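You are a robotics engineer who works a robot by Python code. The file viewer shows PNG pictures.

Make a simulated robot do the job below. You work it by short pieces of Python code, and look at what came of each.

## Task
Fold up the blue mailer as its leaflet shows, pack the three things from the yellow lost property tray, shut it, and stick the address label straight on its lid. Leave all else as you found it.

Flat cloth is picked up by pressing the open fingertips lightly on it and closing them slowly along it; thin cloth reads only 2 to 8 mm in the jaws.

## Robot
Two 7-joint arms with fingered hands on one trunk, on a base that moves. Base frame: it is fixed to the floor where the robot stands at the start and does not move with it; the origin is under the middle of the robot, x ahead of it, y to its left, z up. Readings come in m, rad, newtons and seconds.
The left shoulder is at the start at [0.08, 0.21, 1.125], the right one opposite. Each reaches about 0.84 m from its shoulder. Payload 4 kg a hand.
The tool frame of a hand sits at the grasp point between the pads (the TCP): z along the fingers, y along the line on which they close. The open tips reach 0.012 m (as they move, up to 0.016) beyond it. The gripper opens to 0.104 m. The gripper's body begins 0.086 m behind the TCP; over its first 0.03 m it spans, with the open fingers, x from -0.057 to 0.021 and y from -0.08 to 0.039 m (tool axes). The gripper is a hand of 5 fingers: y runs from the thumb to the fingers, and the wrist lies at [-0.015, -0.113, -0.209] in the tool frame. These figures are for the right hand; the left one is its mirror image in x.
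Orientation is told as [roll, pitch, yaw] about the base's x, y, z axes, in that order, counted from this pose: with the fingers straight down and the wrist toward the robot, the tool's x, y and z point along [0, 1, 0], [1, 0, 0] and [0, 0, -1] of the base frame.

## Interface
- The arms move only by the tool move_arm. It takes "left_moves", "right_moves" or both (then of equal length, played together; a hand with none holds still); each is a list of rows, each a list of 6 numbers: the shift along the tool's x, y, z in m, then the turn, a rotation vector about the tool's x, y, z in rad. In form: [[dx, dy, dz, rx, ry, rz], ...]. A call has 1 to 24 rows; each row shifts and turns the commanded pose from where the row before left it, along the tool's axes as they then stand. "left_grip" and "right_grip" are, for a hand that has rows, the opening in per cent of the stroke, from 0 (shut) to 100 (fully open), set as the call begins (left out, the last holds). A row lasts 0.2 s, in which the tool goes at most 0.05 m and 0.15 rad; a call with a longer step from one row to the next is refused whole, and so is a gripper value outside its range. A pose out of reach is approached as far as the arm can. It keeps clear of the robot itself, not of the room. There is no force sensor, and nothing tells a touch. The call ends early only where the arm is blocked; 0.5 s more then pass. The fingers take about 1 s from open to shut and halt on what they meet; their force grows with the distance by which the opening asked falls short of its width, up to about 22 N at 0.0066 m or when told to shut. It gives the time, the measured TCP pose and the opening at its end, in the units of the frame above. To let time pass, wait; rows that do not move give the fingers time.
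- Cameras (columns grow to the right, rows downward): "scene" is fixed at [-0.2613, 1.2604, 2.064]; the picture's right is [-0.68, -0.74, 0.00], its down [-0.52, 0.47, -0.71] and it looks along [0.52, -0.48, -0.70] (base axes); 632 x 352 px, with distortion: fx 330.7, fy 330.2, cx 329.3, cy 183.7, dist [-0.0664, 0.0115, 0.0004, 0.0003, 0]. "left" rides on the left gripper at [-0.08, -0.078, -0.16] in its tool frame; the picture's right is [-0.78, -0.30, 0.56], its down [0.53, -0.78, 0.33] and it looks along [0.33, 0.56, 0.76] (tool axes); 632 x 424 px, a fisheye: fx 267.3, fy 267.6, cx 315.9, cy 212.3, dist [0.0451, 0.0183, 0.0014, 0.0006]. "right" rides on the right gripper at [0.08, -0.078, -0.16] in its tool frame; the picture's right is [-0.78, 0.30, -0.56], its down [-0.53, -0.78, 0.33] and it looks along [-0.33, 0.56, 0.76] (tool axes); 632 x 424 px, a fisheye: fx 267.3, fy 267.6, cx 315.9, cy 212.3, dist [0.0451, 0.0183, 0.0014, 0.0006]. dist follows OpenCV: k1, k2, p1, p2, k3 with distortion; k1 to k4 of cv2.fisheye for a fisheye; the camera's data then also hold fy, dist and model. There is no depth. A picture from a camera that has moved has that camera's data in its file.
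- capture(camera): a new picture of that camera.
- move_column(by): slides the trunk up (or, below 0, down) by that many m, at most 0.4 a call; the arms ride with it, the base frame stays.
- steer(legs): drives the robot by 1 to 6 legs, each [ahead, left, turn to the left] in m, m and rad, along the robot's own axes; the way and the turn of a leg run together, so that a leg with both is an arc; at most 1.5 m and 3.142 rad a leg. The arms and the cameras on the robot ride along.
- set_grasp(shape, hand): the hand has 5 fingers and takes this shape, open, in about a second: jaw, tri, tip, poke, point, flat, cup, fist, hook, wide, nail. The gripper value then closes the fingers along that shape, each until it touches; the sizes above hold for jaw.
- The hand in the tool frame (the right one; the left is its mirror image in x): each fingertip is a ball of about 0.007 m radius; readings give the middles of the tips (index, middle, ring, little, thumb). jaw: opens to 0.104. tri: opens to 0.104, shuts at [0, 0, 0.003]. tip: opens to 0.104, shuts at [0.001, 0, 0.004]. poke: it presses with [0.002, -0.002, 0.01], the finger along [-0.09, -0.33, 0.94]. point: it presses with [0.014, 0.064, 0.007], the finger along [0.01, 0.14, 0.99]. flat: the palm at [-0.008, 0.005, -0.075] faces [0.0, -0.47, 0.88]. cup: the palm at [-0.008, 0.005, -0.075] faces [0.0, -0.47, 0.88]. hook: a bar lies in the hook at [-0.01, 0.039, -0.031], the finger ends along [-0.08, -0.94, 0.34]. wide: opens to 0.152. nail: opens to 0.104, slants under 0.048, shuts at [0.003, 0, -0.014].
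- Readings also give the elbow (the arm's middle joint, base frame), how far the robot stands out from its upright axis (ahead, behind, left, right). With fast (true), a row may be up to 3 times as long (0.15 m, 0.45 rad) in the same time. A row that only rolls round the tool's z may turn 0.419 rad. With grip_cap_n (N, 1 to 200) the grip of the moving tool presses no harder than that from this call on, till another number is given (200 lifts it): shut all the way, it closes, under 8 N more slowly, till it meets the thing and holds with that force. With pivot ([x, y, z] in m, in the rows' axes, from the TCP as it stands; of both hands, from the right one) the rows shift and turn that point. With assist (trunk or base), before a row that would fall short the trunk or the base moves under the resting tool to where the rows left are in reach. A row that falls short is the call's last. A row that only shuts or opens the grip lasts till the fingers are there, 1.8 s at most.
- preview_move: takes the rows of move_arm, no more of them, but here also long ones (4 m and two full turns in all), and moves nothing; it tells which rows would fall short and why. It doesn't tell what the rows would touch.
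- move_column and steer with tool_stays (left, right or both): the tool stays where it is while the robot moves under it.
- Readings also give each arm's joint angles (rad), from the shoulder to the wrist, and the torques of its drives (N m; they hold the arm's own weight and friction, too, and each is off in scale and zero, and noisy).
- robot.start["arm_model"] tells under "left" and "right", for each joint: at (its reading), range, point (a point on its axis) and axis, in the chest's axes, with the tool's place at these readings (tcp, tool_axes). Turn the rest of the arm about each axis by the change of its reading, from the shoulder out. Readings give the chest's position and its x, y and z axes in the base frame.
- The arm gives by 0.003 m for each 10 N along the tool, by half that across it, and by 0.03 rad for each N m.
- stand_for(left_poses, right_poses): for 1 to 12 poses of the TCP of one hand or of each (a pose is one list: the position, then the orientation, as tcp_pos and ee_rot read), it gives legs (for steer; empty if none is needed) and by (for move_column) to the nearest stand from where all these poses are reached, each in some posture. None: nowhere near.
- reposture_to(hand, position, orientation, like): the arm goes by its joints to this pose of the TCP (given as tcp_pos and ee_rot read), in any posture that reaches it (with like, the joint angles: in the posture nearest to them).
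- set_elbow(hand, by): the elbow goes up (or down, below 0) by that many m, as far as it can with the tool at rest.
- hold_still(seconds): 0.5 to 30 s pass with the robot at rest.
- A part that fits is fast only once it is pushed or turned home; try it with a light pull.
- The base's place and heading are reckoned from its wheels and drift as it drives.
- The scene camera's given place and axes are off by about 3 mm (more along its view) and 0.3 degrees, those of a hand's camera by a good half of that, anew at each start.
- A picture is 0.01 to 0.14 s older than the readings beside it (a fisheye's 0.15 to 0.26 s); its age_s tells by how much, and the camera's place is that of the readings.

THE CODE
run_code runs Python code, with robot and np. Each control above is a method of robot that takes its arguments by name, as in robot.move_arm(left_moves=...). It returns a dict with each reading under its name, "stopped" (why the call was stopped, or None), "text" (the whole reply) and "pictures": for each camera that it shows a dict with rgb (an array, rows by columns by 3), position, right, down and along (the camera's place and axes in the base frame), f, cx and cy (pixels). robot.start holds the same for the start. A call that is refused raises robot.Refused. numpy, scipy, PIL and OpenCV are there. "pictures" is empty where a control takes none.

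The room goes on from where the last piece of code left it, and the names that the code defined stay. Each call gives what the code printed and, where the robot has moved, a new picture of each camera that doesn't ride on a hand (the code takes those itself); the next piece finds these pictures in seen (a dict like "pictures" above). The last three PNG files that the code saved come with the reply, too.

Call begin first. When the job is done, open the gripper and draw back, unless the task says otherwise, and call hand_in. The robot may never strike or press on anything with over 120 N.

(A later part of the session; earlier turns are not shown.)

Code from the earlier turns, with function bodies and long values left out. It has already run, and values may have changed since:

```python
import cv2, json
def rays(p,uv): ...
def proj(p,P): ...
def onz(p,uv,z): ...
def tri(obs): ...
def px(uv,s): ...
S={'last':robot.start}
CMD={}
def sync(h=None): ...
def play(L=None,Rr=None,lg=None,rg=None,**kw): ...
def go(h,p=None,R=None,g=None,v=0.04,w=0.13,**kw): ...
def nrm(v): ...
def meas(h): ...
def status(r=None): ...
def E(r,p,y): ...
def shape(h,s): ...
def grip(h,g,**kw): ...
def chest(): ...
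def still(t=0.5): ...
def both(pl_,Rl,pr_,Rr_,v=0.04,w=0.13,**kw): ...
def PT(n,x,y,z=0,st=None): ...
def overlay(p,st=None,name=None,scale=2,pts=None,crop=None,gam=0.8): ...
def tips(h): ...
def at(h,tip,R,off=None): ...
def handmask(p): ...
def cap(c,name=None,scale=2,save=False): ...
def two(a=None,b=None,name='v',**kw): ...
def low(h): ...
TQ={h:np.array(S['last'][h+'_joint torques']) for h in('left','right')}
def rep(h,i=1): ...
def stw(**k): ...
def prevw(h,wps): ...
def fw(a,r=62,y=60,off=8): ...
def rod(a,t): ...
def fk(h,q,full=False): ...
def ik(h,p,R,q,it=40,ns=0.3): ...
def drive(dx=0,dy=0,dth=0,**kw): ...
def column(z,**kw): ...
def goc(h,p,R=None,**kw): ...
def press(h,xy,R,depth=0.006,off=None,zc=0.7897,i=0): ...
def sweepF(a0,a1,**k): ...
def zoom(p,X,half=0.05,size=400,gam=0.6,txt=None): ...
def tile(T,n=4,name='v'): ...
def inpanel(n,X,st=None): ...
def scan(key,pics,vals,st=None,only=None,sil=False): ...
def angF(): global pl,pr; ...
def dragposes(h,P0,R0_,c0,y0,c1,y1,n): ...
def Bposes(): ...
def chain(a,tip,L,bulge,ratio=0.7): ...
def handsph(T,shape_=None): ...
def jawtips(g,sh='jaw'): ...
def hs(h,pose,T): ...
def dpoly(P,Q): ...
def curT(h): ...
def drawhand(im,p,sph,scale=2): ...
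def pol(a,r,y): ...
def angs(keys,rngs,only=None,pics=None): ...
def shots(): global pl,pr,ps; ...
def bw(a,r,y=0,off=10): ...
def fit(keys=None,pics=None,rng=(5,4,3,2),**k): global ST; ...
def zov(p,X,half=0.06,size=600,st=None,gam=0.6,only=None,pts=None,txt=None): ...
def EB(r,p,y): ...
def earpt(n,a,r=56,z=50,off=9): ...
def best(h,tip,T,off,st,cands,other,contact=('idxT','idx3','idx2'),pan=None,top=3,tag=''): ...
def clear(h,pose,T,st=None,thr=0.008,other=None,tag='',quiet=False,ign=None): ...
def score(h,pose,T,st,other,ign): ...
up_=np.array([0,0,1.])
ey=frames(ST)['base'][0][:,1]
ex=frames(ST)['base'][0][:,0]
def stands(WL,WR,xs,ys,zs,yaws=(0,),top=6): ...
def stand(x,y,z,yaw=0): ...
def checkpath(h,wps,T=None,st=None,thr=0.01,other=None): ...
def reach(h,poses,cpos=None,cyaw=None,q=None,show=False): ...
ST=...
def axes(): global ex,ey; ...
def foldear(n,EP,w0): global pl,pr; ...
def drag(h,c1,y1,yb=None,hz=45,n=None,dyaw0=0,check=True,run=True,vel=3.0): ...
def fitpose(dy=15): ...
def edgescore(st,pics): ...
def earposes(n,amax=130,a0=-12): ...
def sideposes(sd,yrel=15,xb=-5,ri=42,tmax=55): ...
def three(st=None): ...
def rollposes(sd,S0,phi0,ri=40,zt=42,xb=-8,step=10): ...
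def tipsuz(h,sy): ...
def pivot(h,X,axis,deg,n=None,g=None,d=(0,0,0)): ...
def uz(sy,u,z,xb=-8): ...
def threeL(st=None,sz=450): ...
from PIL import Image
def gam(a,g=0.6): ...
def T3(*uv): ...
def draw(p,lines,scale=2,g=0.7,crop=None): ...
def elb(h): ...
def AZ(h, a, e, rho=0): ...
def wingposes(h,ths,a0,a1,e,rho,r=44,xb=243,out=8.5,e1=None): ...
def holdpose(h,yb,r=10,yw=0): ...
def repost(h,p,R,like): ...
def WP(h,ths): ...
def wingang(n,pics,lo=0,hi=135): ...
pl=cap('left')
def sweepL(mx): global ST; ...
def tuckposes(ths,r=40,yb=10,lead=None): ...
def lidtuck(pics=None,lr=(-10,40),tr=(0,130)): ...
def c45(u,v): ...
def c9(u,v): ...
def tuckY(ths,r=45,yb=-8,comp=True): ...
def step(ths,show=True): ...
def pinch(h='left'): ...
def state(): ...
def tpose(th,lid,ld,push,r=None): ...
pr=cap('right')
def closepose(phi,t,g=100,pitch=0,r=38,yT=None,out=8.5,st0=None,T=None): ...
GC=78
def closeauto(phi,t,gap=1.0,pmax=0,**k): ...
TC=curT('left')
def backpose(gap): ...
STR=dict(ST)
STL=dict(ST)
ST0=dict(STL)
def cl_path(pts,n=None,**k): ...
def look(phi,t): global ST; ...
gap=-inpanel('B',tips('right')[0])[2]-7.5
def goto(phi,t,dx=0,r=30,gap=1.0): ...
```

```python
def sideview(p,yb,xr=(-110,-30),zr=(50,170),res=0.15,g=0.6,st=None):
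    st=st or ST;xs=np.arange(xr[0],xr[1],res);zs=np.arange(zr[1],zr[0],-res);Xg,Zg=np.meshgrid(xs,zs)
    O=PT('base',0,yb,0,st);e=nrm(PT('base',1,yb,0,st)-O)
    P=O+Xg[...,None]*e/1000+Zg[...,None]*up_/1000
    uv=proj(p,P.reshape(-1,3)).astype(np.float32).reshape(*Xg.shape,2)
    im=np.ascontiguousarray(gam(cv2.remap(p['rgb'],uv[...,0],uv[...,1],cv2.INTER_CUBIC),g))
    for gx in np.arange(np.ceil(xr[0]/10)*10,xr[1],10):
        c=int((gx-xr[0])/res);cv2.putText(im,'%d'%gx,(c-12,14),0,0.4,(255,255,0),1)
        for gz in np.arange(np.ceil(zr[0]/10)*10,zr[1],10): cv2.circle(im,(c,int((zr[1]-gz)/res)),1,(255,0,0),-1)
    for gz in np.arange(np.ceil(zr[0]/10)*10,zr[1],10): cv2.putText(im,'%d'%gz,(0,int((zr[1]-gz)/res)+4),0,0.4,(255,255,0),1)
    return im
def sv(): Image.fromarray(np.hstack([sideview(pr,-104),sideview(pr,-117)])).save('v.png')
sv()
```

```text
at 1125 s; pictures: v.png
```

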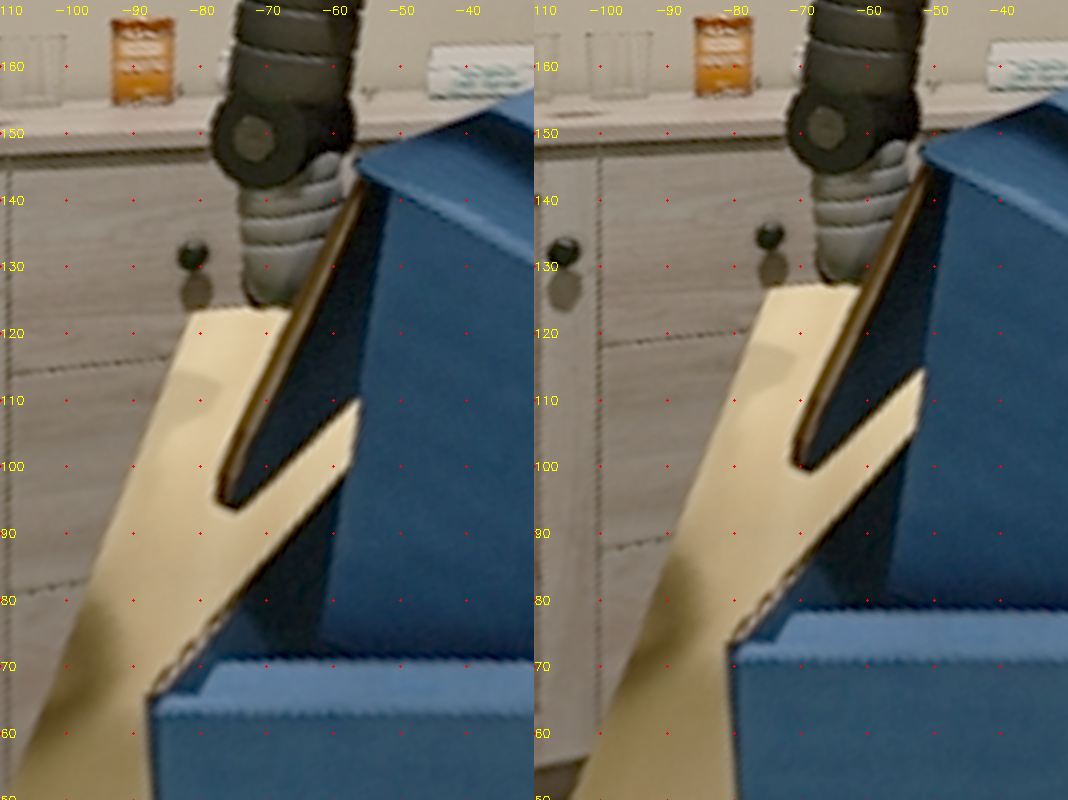

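```python
go('left',CMD['left'][0]+ex*0.0025-up_*0.003,v=0.001);go('left',CMD['left'][0]+ex*0.001-up_*0.004,v=0.001)
pr=cap('right');fit(['x','y','yaw'],[pr],rng=(2,2));sv();print(inpanel('lid',tips('left')[1]),((meas('left')[0]-CMD['left'][0])*1000).round(1))
```

```text
edge {'x': 0.6207, 'y': 0.5328, 'yaw': -21.5} n 209 med 0.24
[215.1253 -79.913  -12.2392] [-2.5  0.3  0.2]
at 1128 s; pictures: scene, v.png
```

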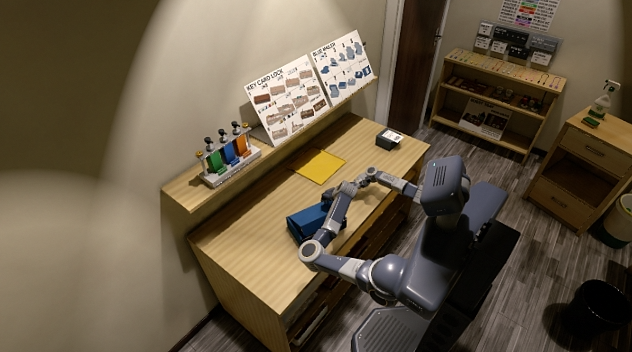

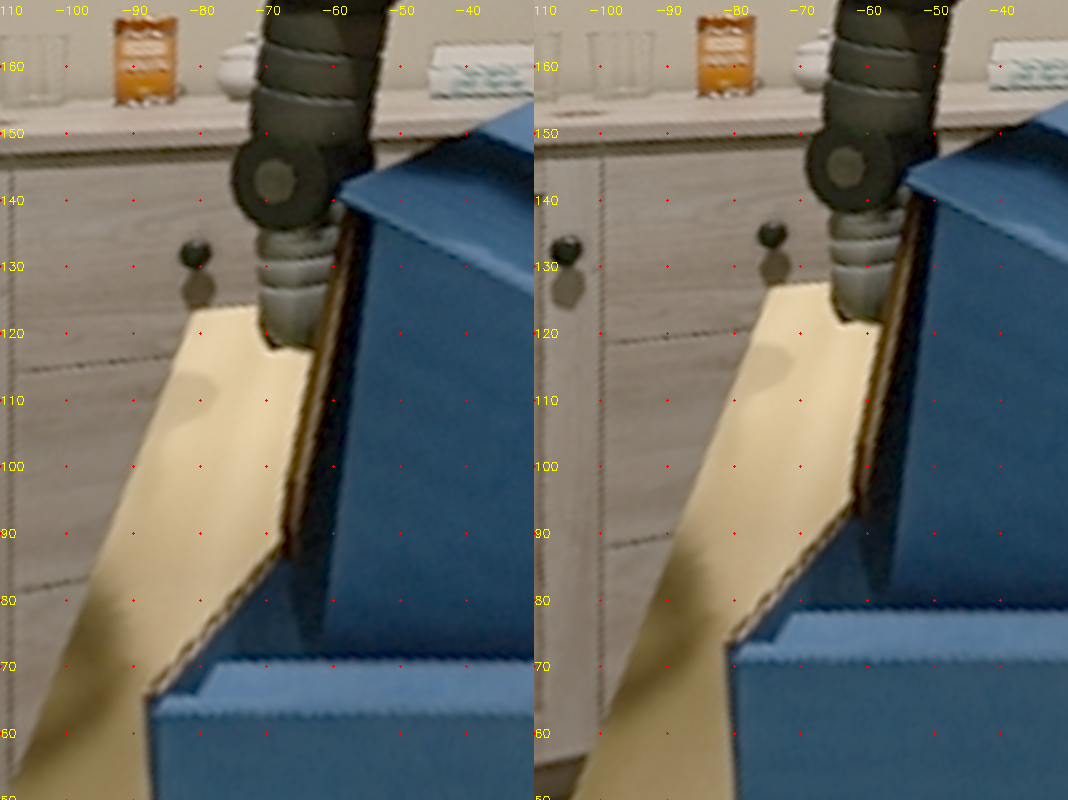

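```python
go('left',CMD['left'][0]-ex*0.002-up_*0.007,v=0.0015);go('left',CMD['left'][0]-ex*0.0035-up_*0.006,v=0.0015)
pr=cap('right');sv();print(((meas('left')[0]-CMD['left'][0])*1000).round(1),curT('left')[[0,1,4]])
```

```text
[-0.4  0.7 -1.6] [[ 0.0057  0.0479  0.0036]
 [-0.0104  0.0475  0.0035]
 [-0.0002 -0.0468  0.0035]]
at 1131 s; pictures: scene, v.png
```

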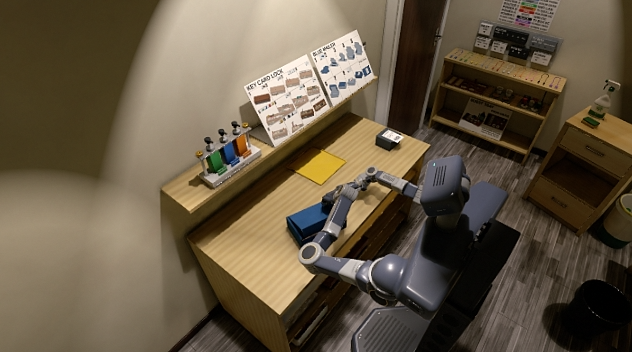

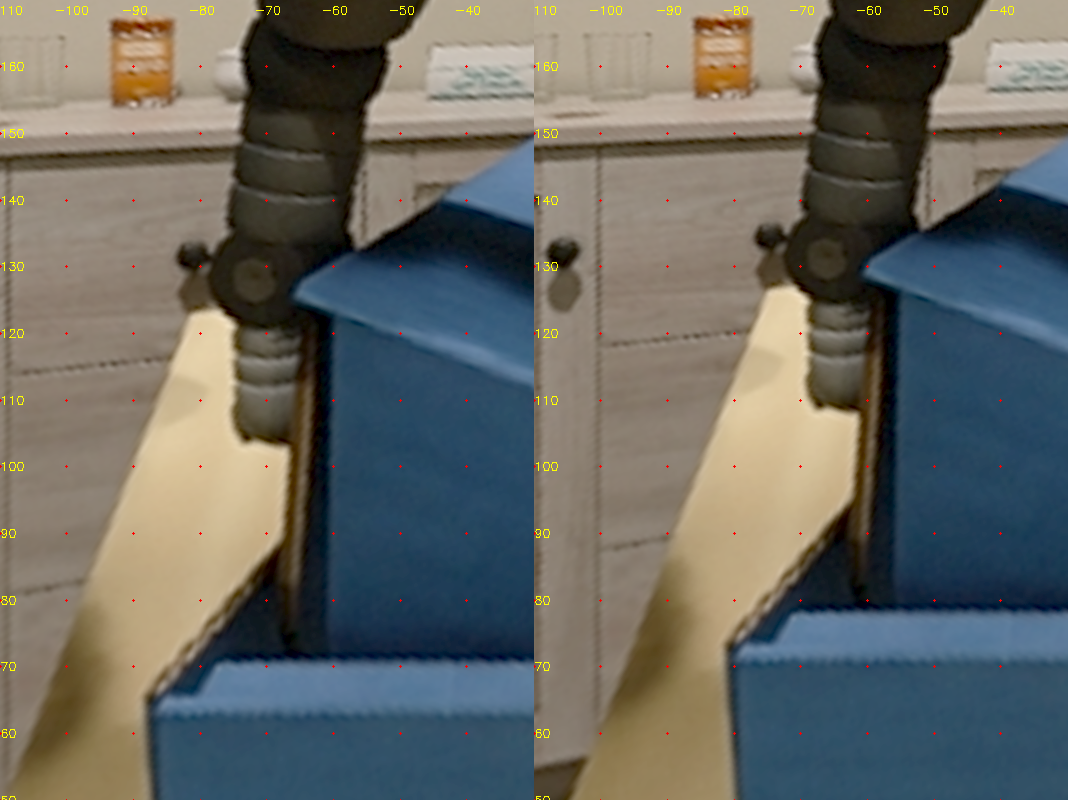

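```python
go('left',CMD['left'][0]-ex*0.006+up_*0.001,v=0.0015);go('left',CMD['left'][0]-ex*0.006+up_*0.004,v=0.003)
go('left',CMD['left'][0]-ex*0.005+up_*0.07,v=0.015);sync('left')
go('right',CMD['right'][0]+ex*0.008,v=0.003);sync('right')
shots();ST.update(lid=69,tuck=98);fit(['x','y','yaw','lid','B','F'],[pr]);axes();sv()
Image.fromarray(np.hstack([overlay(pl,scale=1),overlay(pr,scale=1)])).save('v2.png')
```

```text
edge {'x': 0.6187, 'y': 0.5337, 'yaw': -23.0, 'lid': 62.1, 'B': 91.2, 'F': 83.6} n 298 med 0.21
at 1136 s; pictures: scene, v.png, v2.png
```

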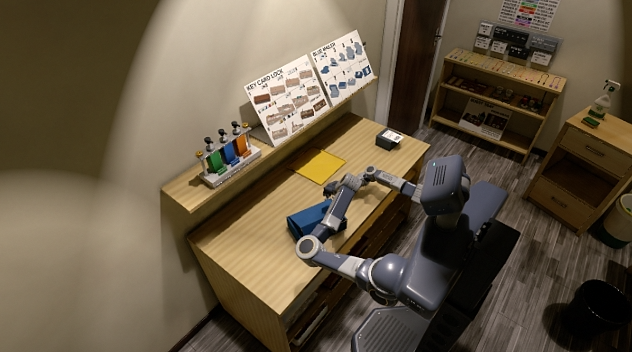

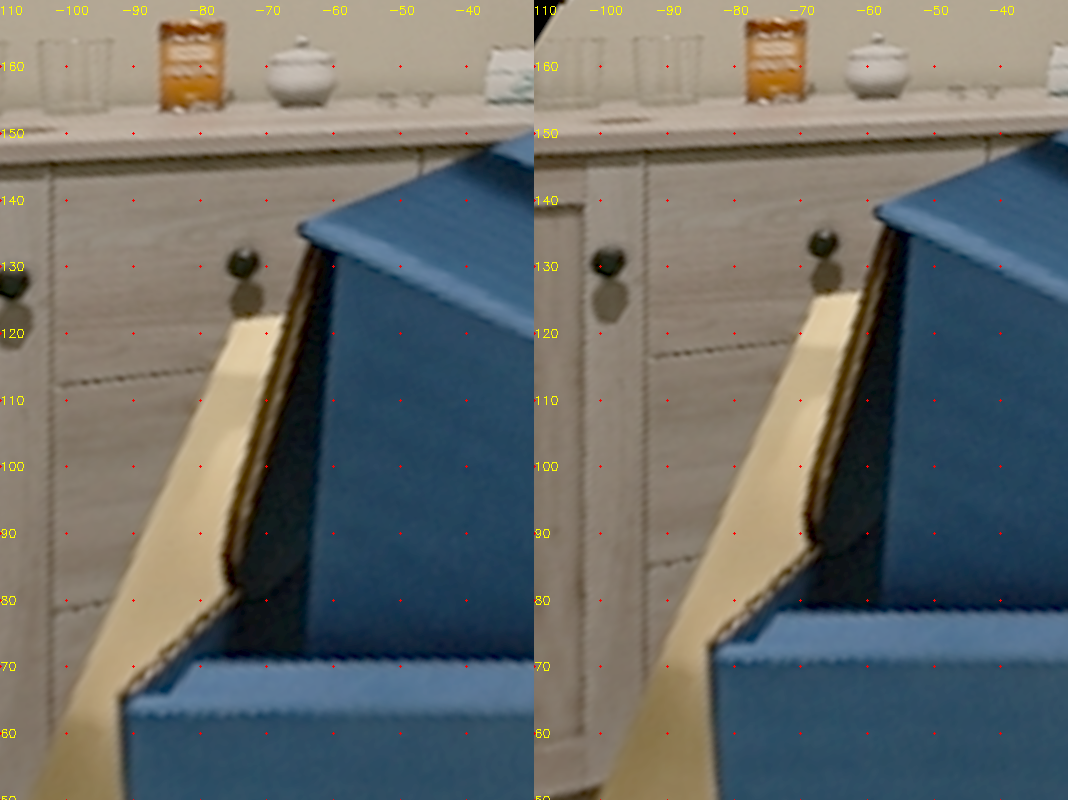

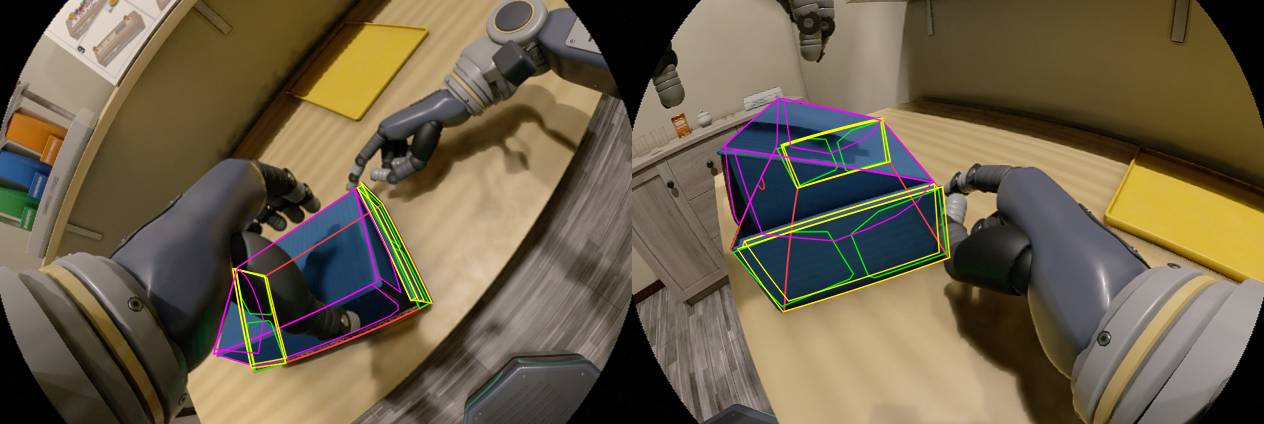

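```python
tile([zoom(pl,PT('F',-148,-70),0.05,620,0.4),zoom(pr,PT('F',-148,-70),0.04,620,0.35)],2)
```

```text
at 1136 s; pictures: v.png
```

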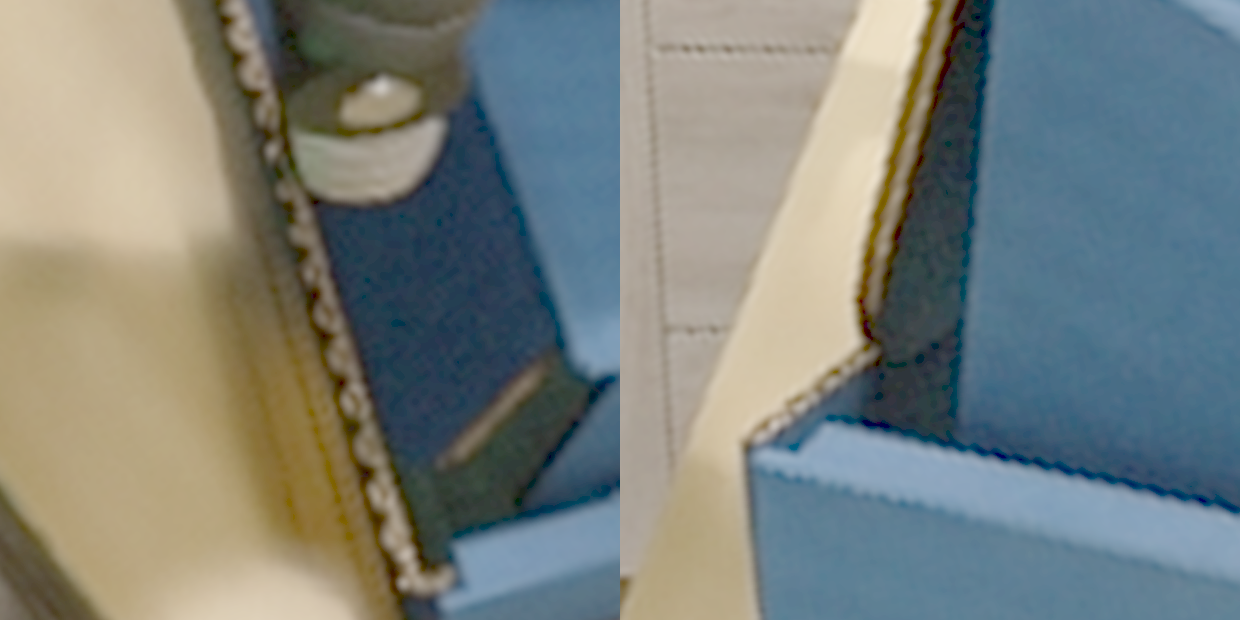

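```python
go('left',CMD['left'][0]+ey*0.08+up_*0.03,EB(0,0,0),g=100);shape('left','point');shape('left','poke');TP=curT('left');print(TP)
ST0=dict(ST)
def lidpress(phi,xb=266,yb=0,out=7.7): return at('left',PT('lid',xb,yb,-out,{**ST0,'lid':180-ST0['B']-phi}),EB(0,0,0),TP[0])
goc('left',*lidpress(33));TQ['left']=np.array(S['last']['left_joint torques'])
play(L=[lidpress(p) for p in np.arange(32,11,-1.)]);rep('left',0)
shots();ST.update(lid=180-ST['B']-12,tuck=96);fit(['x','y','yaw','lid','B','F'],[pr]);axes();sv()
Image.fromarray(np.hstack([overlay(pl,scale=1),overlay(pr,scale=1)])).save('v2.png')
```

```text
[[ 0.0021  0.0059  0.0042]
 [-0.0087 -0.004  -0.0414]
 [-0.0256 -0.0073 -0.0503]
 [-0.0389 -0.009  -0.0572]
 [ 0.0099  0.0008 -0.0394]]
l cmd [0.5786 0.553  0.8917] err [-1.  -0.9  1.4] tipz [890.3 939.2 948.8 955.  933.9] F [ 0.8 -1.6  1.4]
edge {'x': 0.6164, 'y': 0.5347, 'yaw': -23.0, 'lid': 75.8, 'B': 89.1, 'F': 84.8} n 267 med 0.13
at 1149 s; pictures: scene, v.png, v2.png
```

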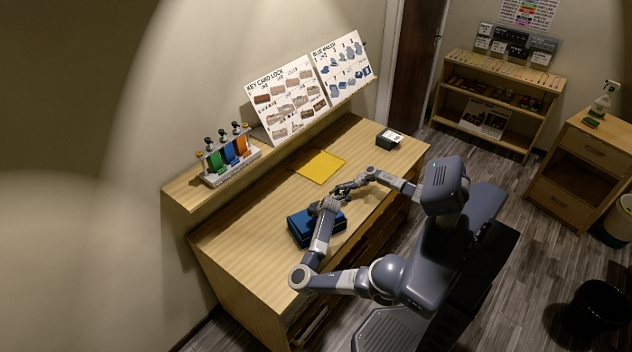

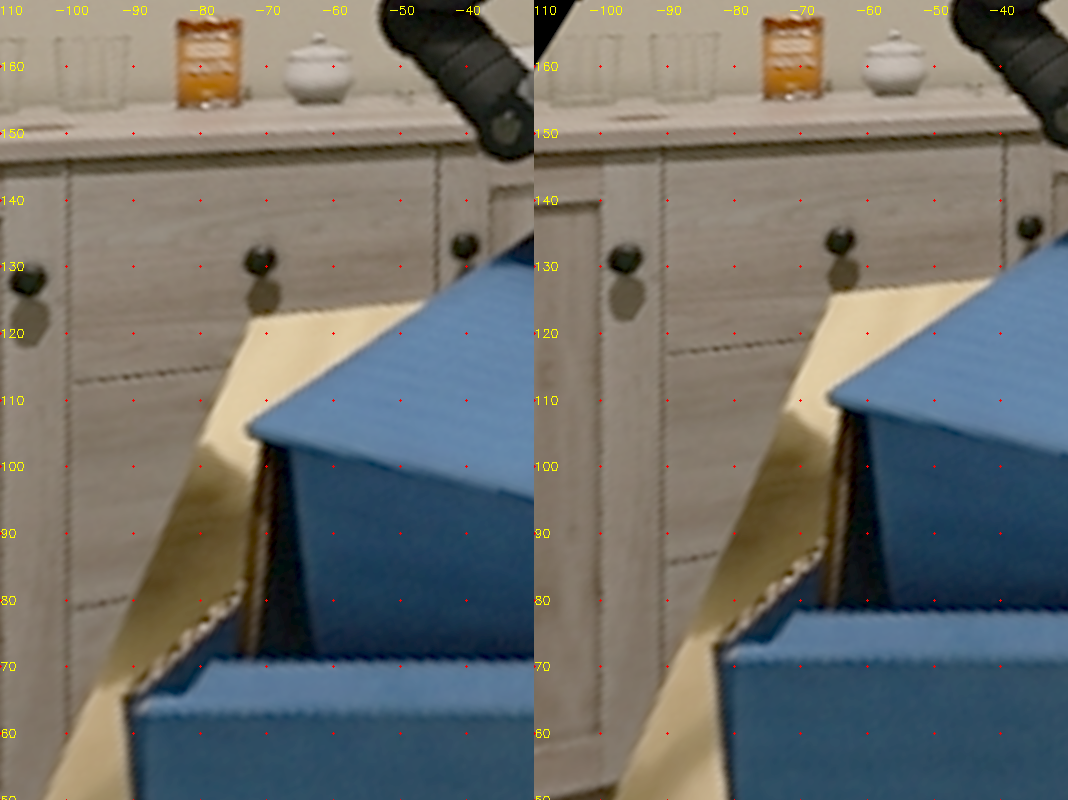

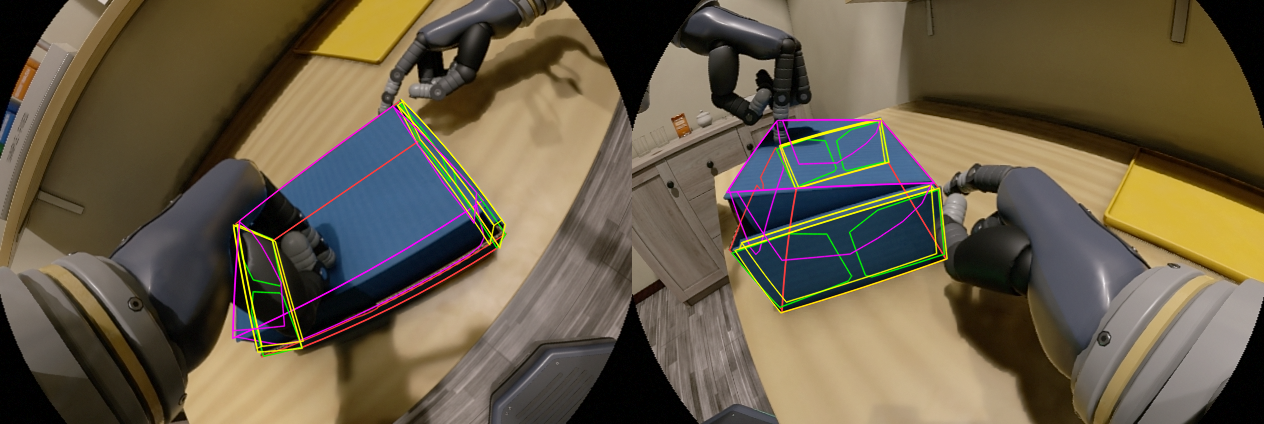

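```python
ST0.update(x=ST['x'],y=ST['y'])
play(L=[lidpress(p) for p in np.arange(11,-2.1,-0.75)]);rep('left',0)
pr=cap('right');a=sideview(pr,-109,zr=(50,120))
play(L=[lidpress(p) for p in np.arange(-1.5,5.1,0.75)]);pr=cap('right');b=sideview(pr,-109,zr=(50,120))
play(L=[lidpress(p) for p in np.arange(6,16,1.)]);rep('left',0);pr=cap('right');c=sideview(pr,-109,zr=(50,120))
still(3);shots();d=sideview(pr,-109,zr=(50,120))
Image.fromarray(np.vstack([np.hstack([a,b]),np.hstack([c,d])])).save('v.png')
```

```text
l cmd [0.5723 0.5557 0.8638] err [ 0.6 -0.9  0.8] tipz [862.8 910.7 920.3 926.5 905.4] F [ 1.2 -0.8  0.3]
l cmd [0.578  0.5533 0.8976] err [-0.5 -0.4 -0.8] tipz [893.9 942.9 952.5 958.7 937.6] F [ 0.2 -0.5  0.4]
at 1161 s; pictures: scene, v.png
```

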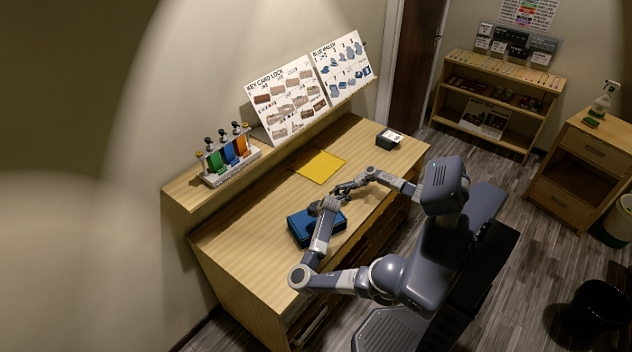

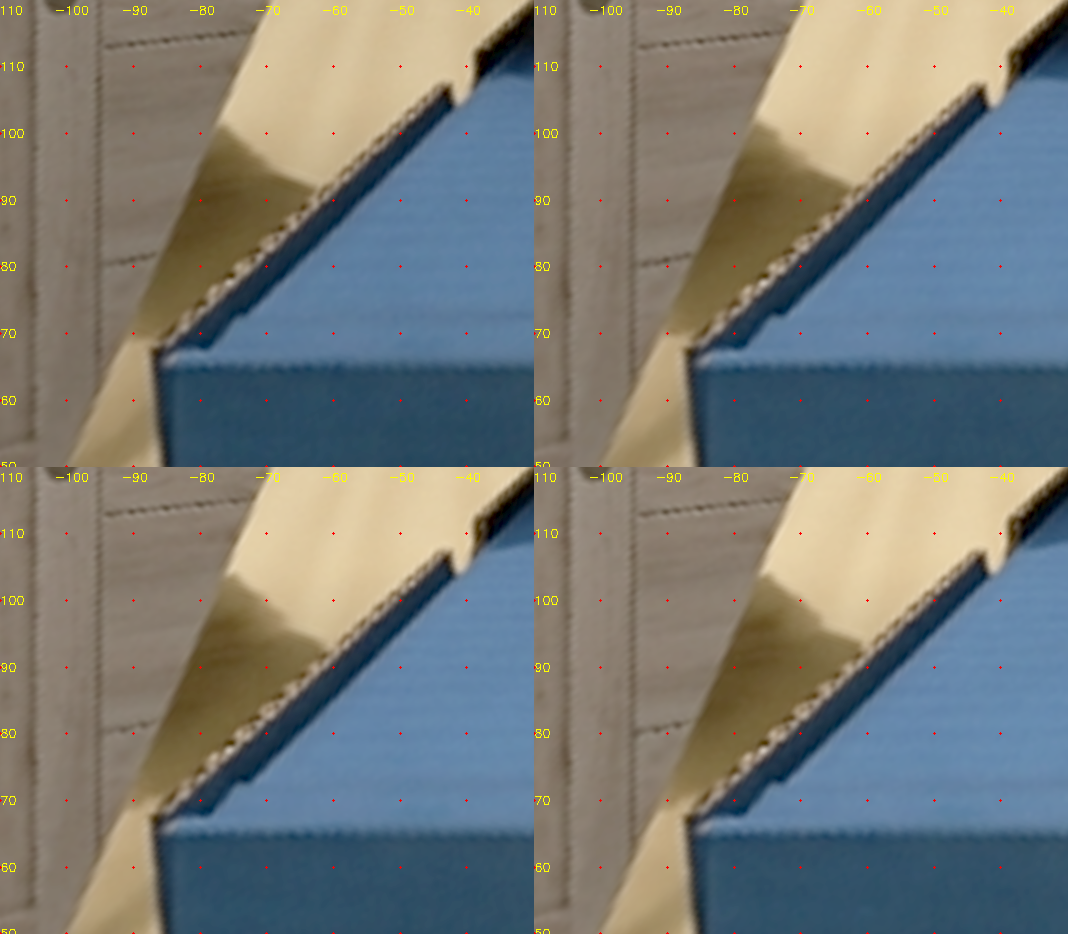

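```python
go('left',[0.47,0.63,0.97],EB(0,-20,0),g=100);sync('left');shape('left','point');shape('left','jaw');grip('left',GC);TC=curT('left')
shots();ST.update(lid=90,tuck=89,B=89,F=85,wL=92,wR=91);fit(['x','y','yaw','lid','B','F'],[pr]);STR=dict(ST);fit(['x','y','yaw','lid','B','F'],[pl]);STL=dict(ST);axes()
tile([zoom(pl,PT('base',0,0,50),0.16,620,0.6),zoom(pr,PT('base',0,-60,50),0.13,620,0.6),zov(pl,PT('base',0,0,50),0.16,620),zov(pr,PT('base',0,-60,50),0.13,620,st=STR)],2)
```

```text
edge {'x': 0.6161, 'y': 0.5331, 'yaw': -23.1, 'lid': 87.2, 'B': 90.2, 'F': 87.9} n 280 med 0.25
edge {'x': 0.6147, 'y': 0.5351, 'yaw': -23.2, 'lid': 90.1, 'B': 89.1, 'F': 87.7} n 359 med 0.18
at 1166 s; pictures: scene, v.png
```

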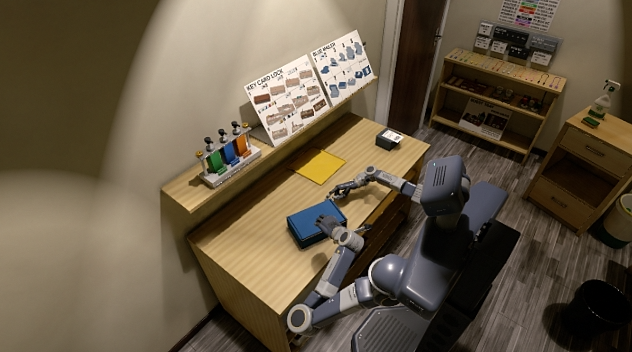

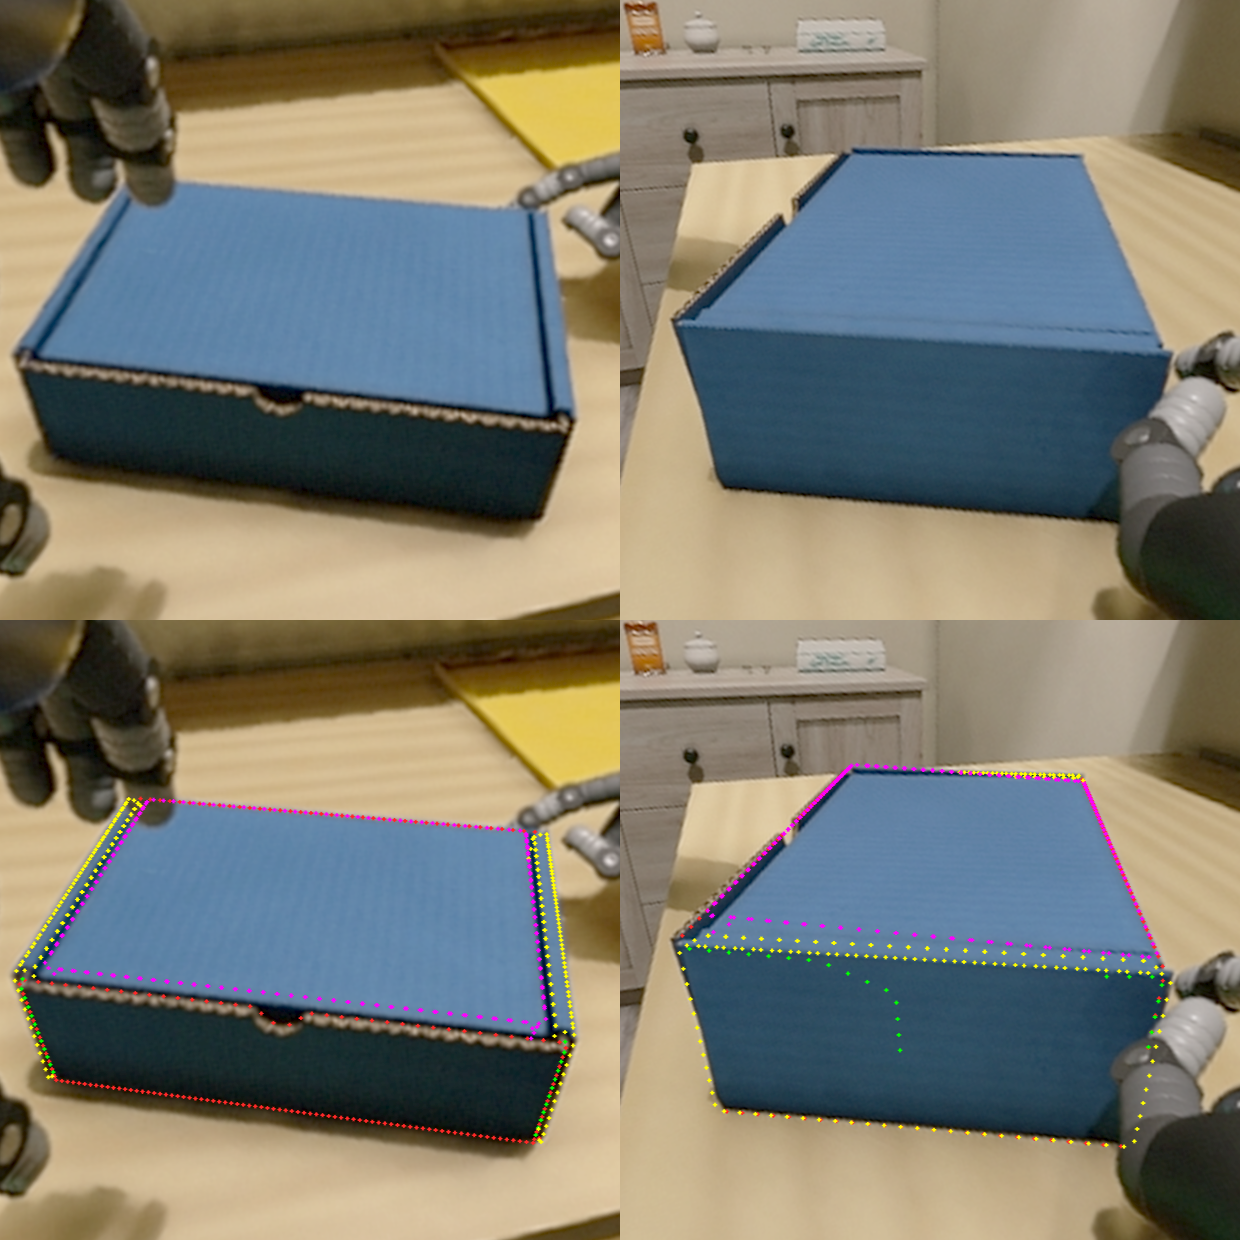

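```python
BOX=dict(ST)
go('right',CMD['right'][0]-ey*0.05+ex*0.005+up_*0.03,v=0.02)
c,C=chest()
both(c+C@[0.38,0.26,-0.10],E(0,-20,-10),c+C@[0.45,-0.27,-0.11],E(0,-20,5))
shape('right','jaw')
stand(0.06,0.02,1.17,-3.5);status()
goc('right',[0.52,-0.31,1.0],E(0,-15,0));P1=cap('right')
goc('right',[0.70,-0.20,1.10],E(0,-60,0));P2=cap('right')
Image.fromarray(gam(np.vstack([P1['rgb'],P2['rgb']]),0.8)).resize((1264,1696),Image.LANCZOS).save('v.png')
```

```text
chest [0.0595 0.0047 1.1679] -4.2
  L [0.4575 0.2384 1.0707] rpy [  0.3 -19.8 -10.7] err [0. 0. 0.] 0.0 jaw 0.0809 q [ 1.57  1.15 -0.95  2.46  1.18 -1.45  0.52]
  R [ 0.4886 -0.2956  1.0584] rpy [  0.2 -20.    4. ] err [0. 0. 0.] 0.0 jaw 0.0962 q [ 1.48  1.3  -1.17  2.24  1.09 -1.18  0.54]
at 1181 s; pictures: scene, v.png
```

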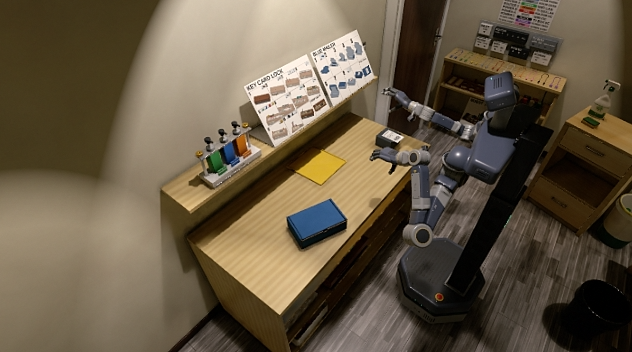

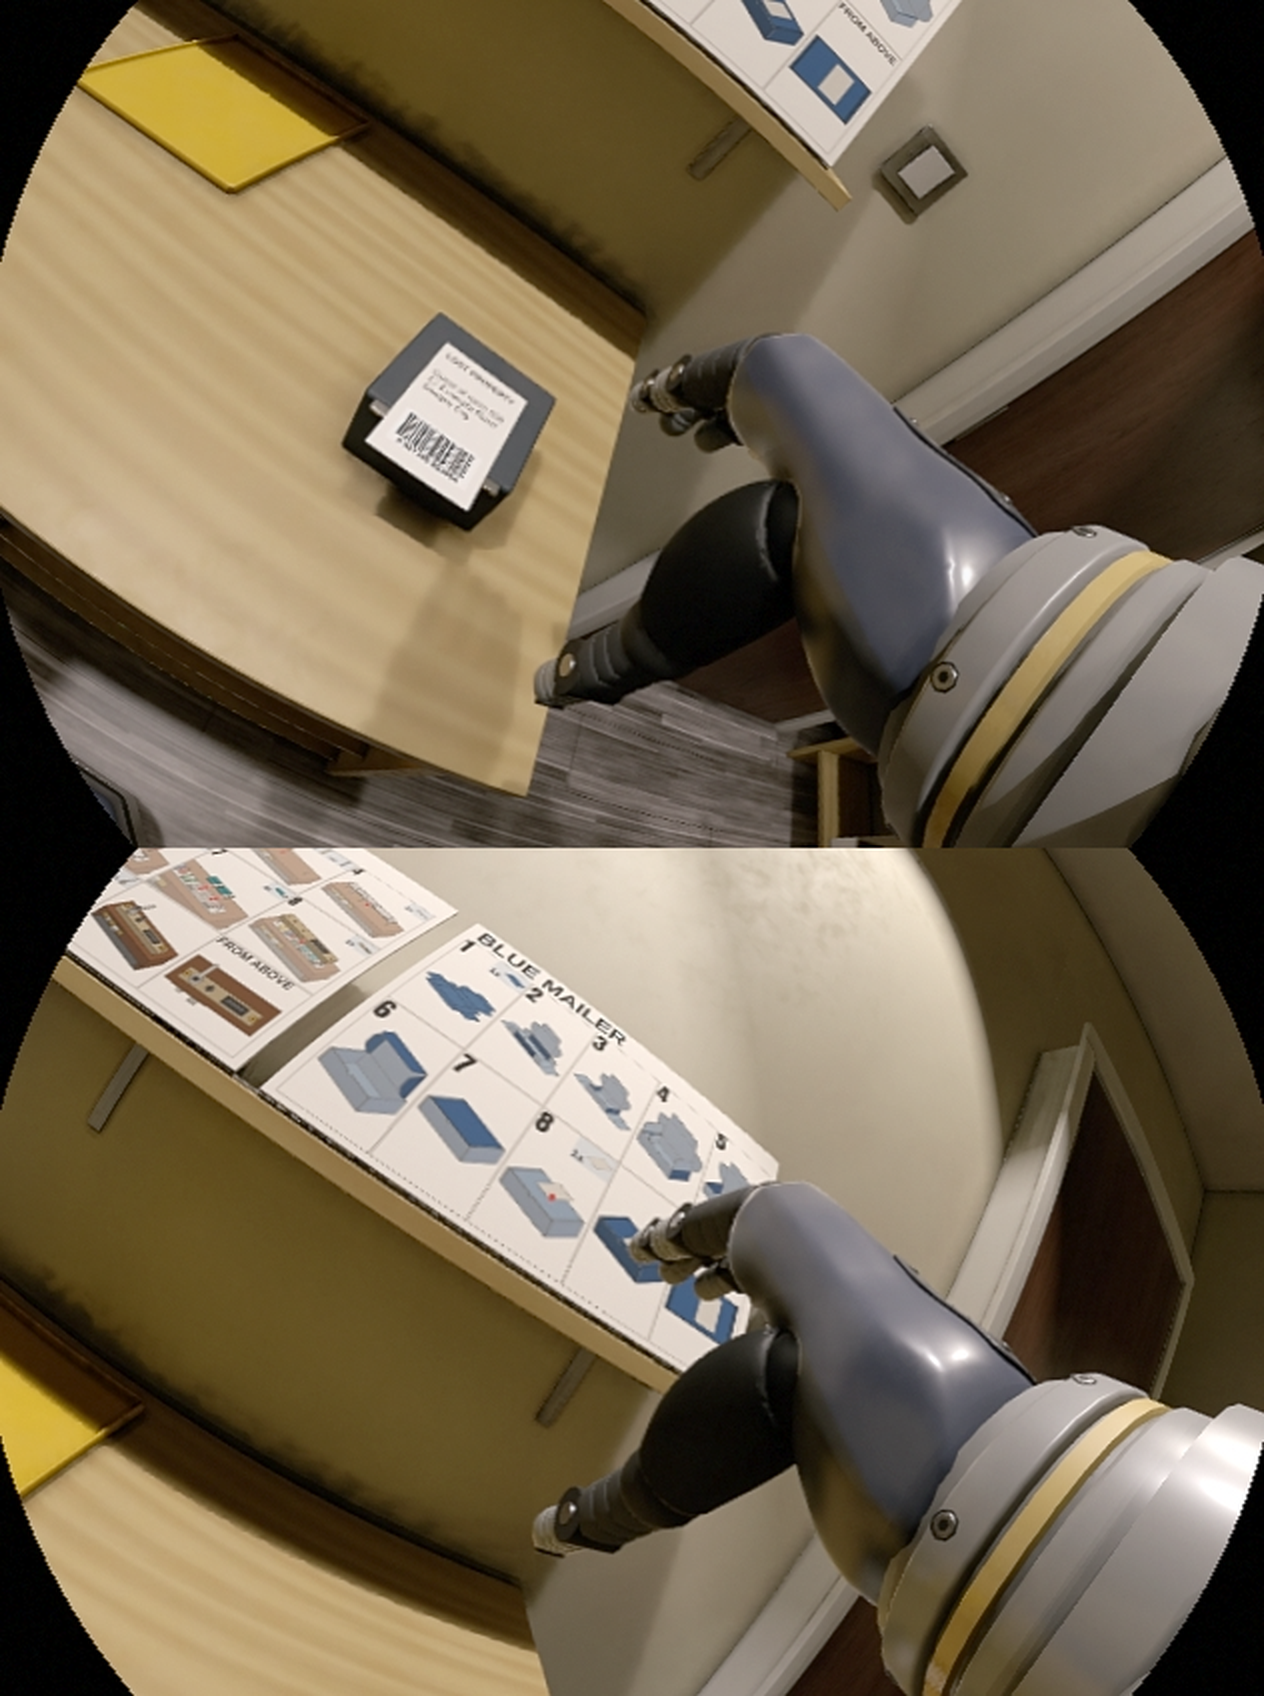

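```python
w=[(np.array([0.80,-0.36,1.15]),E(0,-60,0))];prevw('right',w);checkpath('right',w,thr=0.04)
goc('right',*w[0]);P3=cap('right')
goc('right',[0.62,-0.33,0.95],E(0,-10,0));P4=cap('right')
w=[(np.array([0.60,-0.09,0.88]),AZ('left',95,30,0))]
w=[(np.array([0.60,0.1,0.98]),E(0,-20,-45)),(np.array([0.69,-0.09,0.87]),AZ('left',110,25,30))];prevw('left',w)
print(onz(P1,px((470,510),2),0.86),onz(P1,px((441,313),2),0.86))
obs=[((365,440),),]
Image.fromarray(gam(np.vstack([P3['rgb'],P4['rgb']]),0.8)).resize((1264,1696),Image.LANCZOS).save('v.png')
```

```text
right every row is in reach
right path {}
left left hand would fall short: row 2 (row 2: joint 4 at its end (1 is at the shoulder); short by 0.052 m and 0.244 rad; no clear posture reaches the last pose from here; it does with the base 0.1 m ahead and 0.0 to the left and the trunk moved by -0.15; with assist the robot looks for a place from which the rows are in reach)
[[ 0.5909 -0.2855  0.86  ]] [[ 0.7294 -0.1979  0.86  ]]
at 1188 s; pictures: scene, v.png
```

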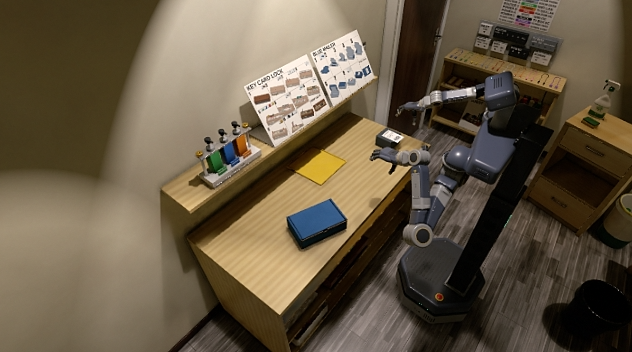

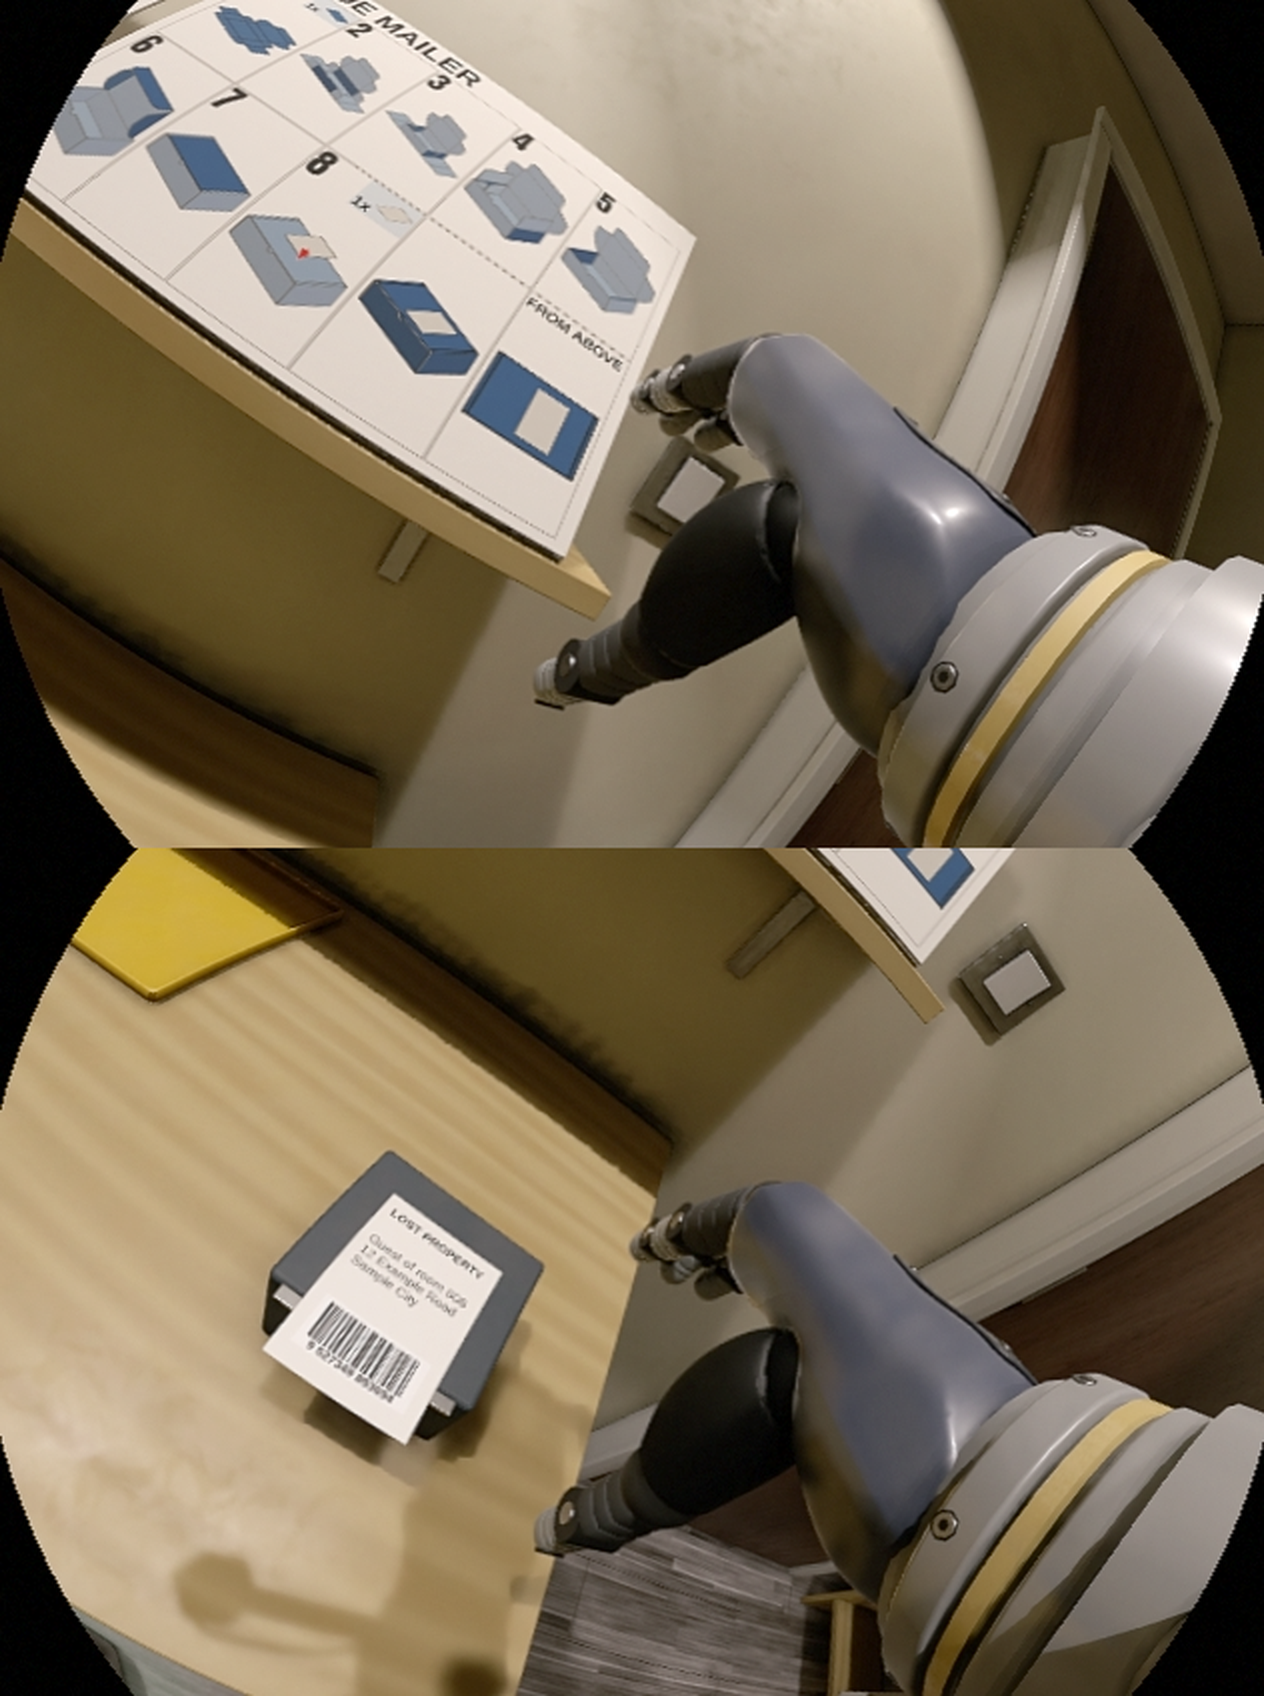

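```python
goc('right',[0.56,-0.36,0.86],E(0,-45,20));P5=cap('right')
def T2(a,b): return tri([(P1,px(a,2)),(P4,px((b[0],b[1]-848),2))])
for n,a,b in (('nearL',(365,440),(264,1349)),('nearR',(468,510),(405,1444)),('farL',(446,343),(394,1194)),('farR',(529,400),(503,1269)),('prFL',(441,313),(389,1151)),('prFR',(555,397),(544,1263)),('prNL',(367,389),(271,1272)),('prNR',(505,495),(467,1409))): print(n,T2(a,b))
def along(p,uv,d=0.25): return p['position']+d*nrm(rays(p,px(uv,2)).reshape(-1,3)[0]) if 'position' in p else None
print(P3.keys())
a=cv2.resize(P3['rgb'][90:260,100:320],None,fx=5.7,fy=5.7,interpolation=cv2.INTER_CUBIC)
Image.fromarray(a).save('v2.png');Image.fromarray(gam(P5['rgb'],0.7)).resize((1264,848),Image.LANCZOS).save('v.png')
```

```text
nearL (array([ 0.5996, -0.2089,  0.8509]), [0.0008, 0.0008])
nearR (array([ 0.593 , -0.2854,  0.8556]), [0.0002, 0.0002])
farL (array([ 0.718 , -0.2149,  0.8473]), [0.0006, 0.0006])
farR (array([ 0.7115, -0.2925,  0.8533]), [0.0003, 0.0003])
prFL (array([ 0.7391, -0.1971,  0.8517]), [0.0002, 0.0002])
prFR (array([ 0.7362, -0.3134,  0.8498]), [0.0009, 0.0009])
prNL (array([ 0.6323, -0.1907,  0.8531]), [0.0007, 0.0007])
prNR (array([ 0.6304, -0.3087,  0.84  ]), [0.0008, 0.0008])
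dict_keys(['position', 'right', 'down', 'along', 'f', 'cx', 'cy', 'fy', 'dist', 'model', 'age_s', 'rgb', 'cam'])
at 1193 s; pictures: scene, v2.png, v.png
```

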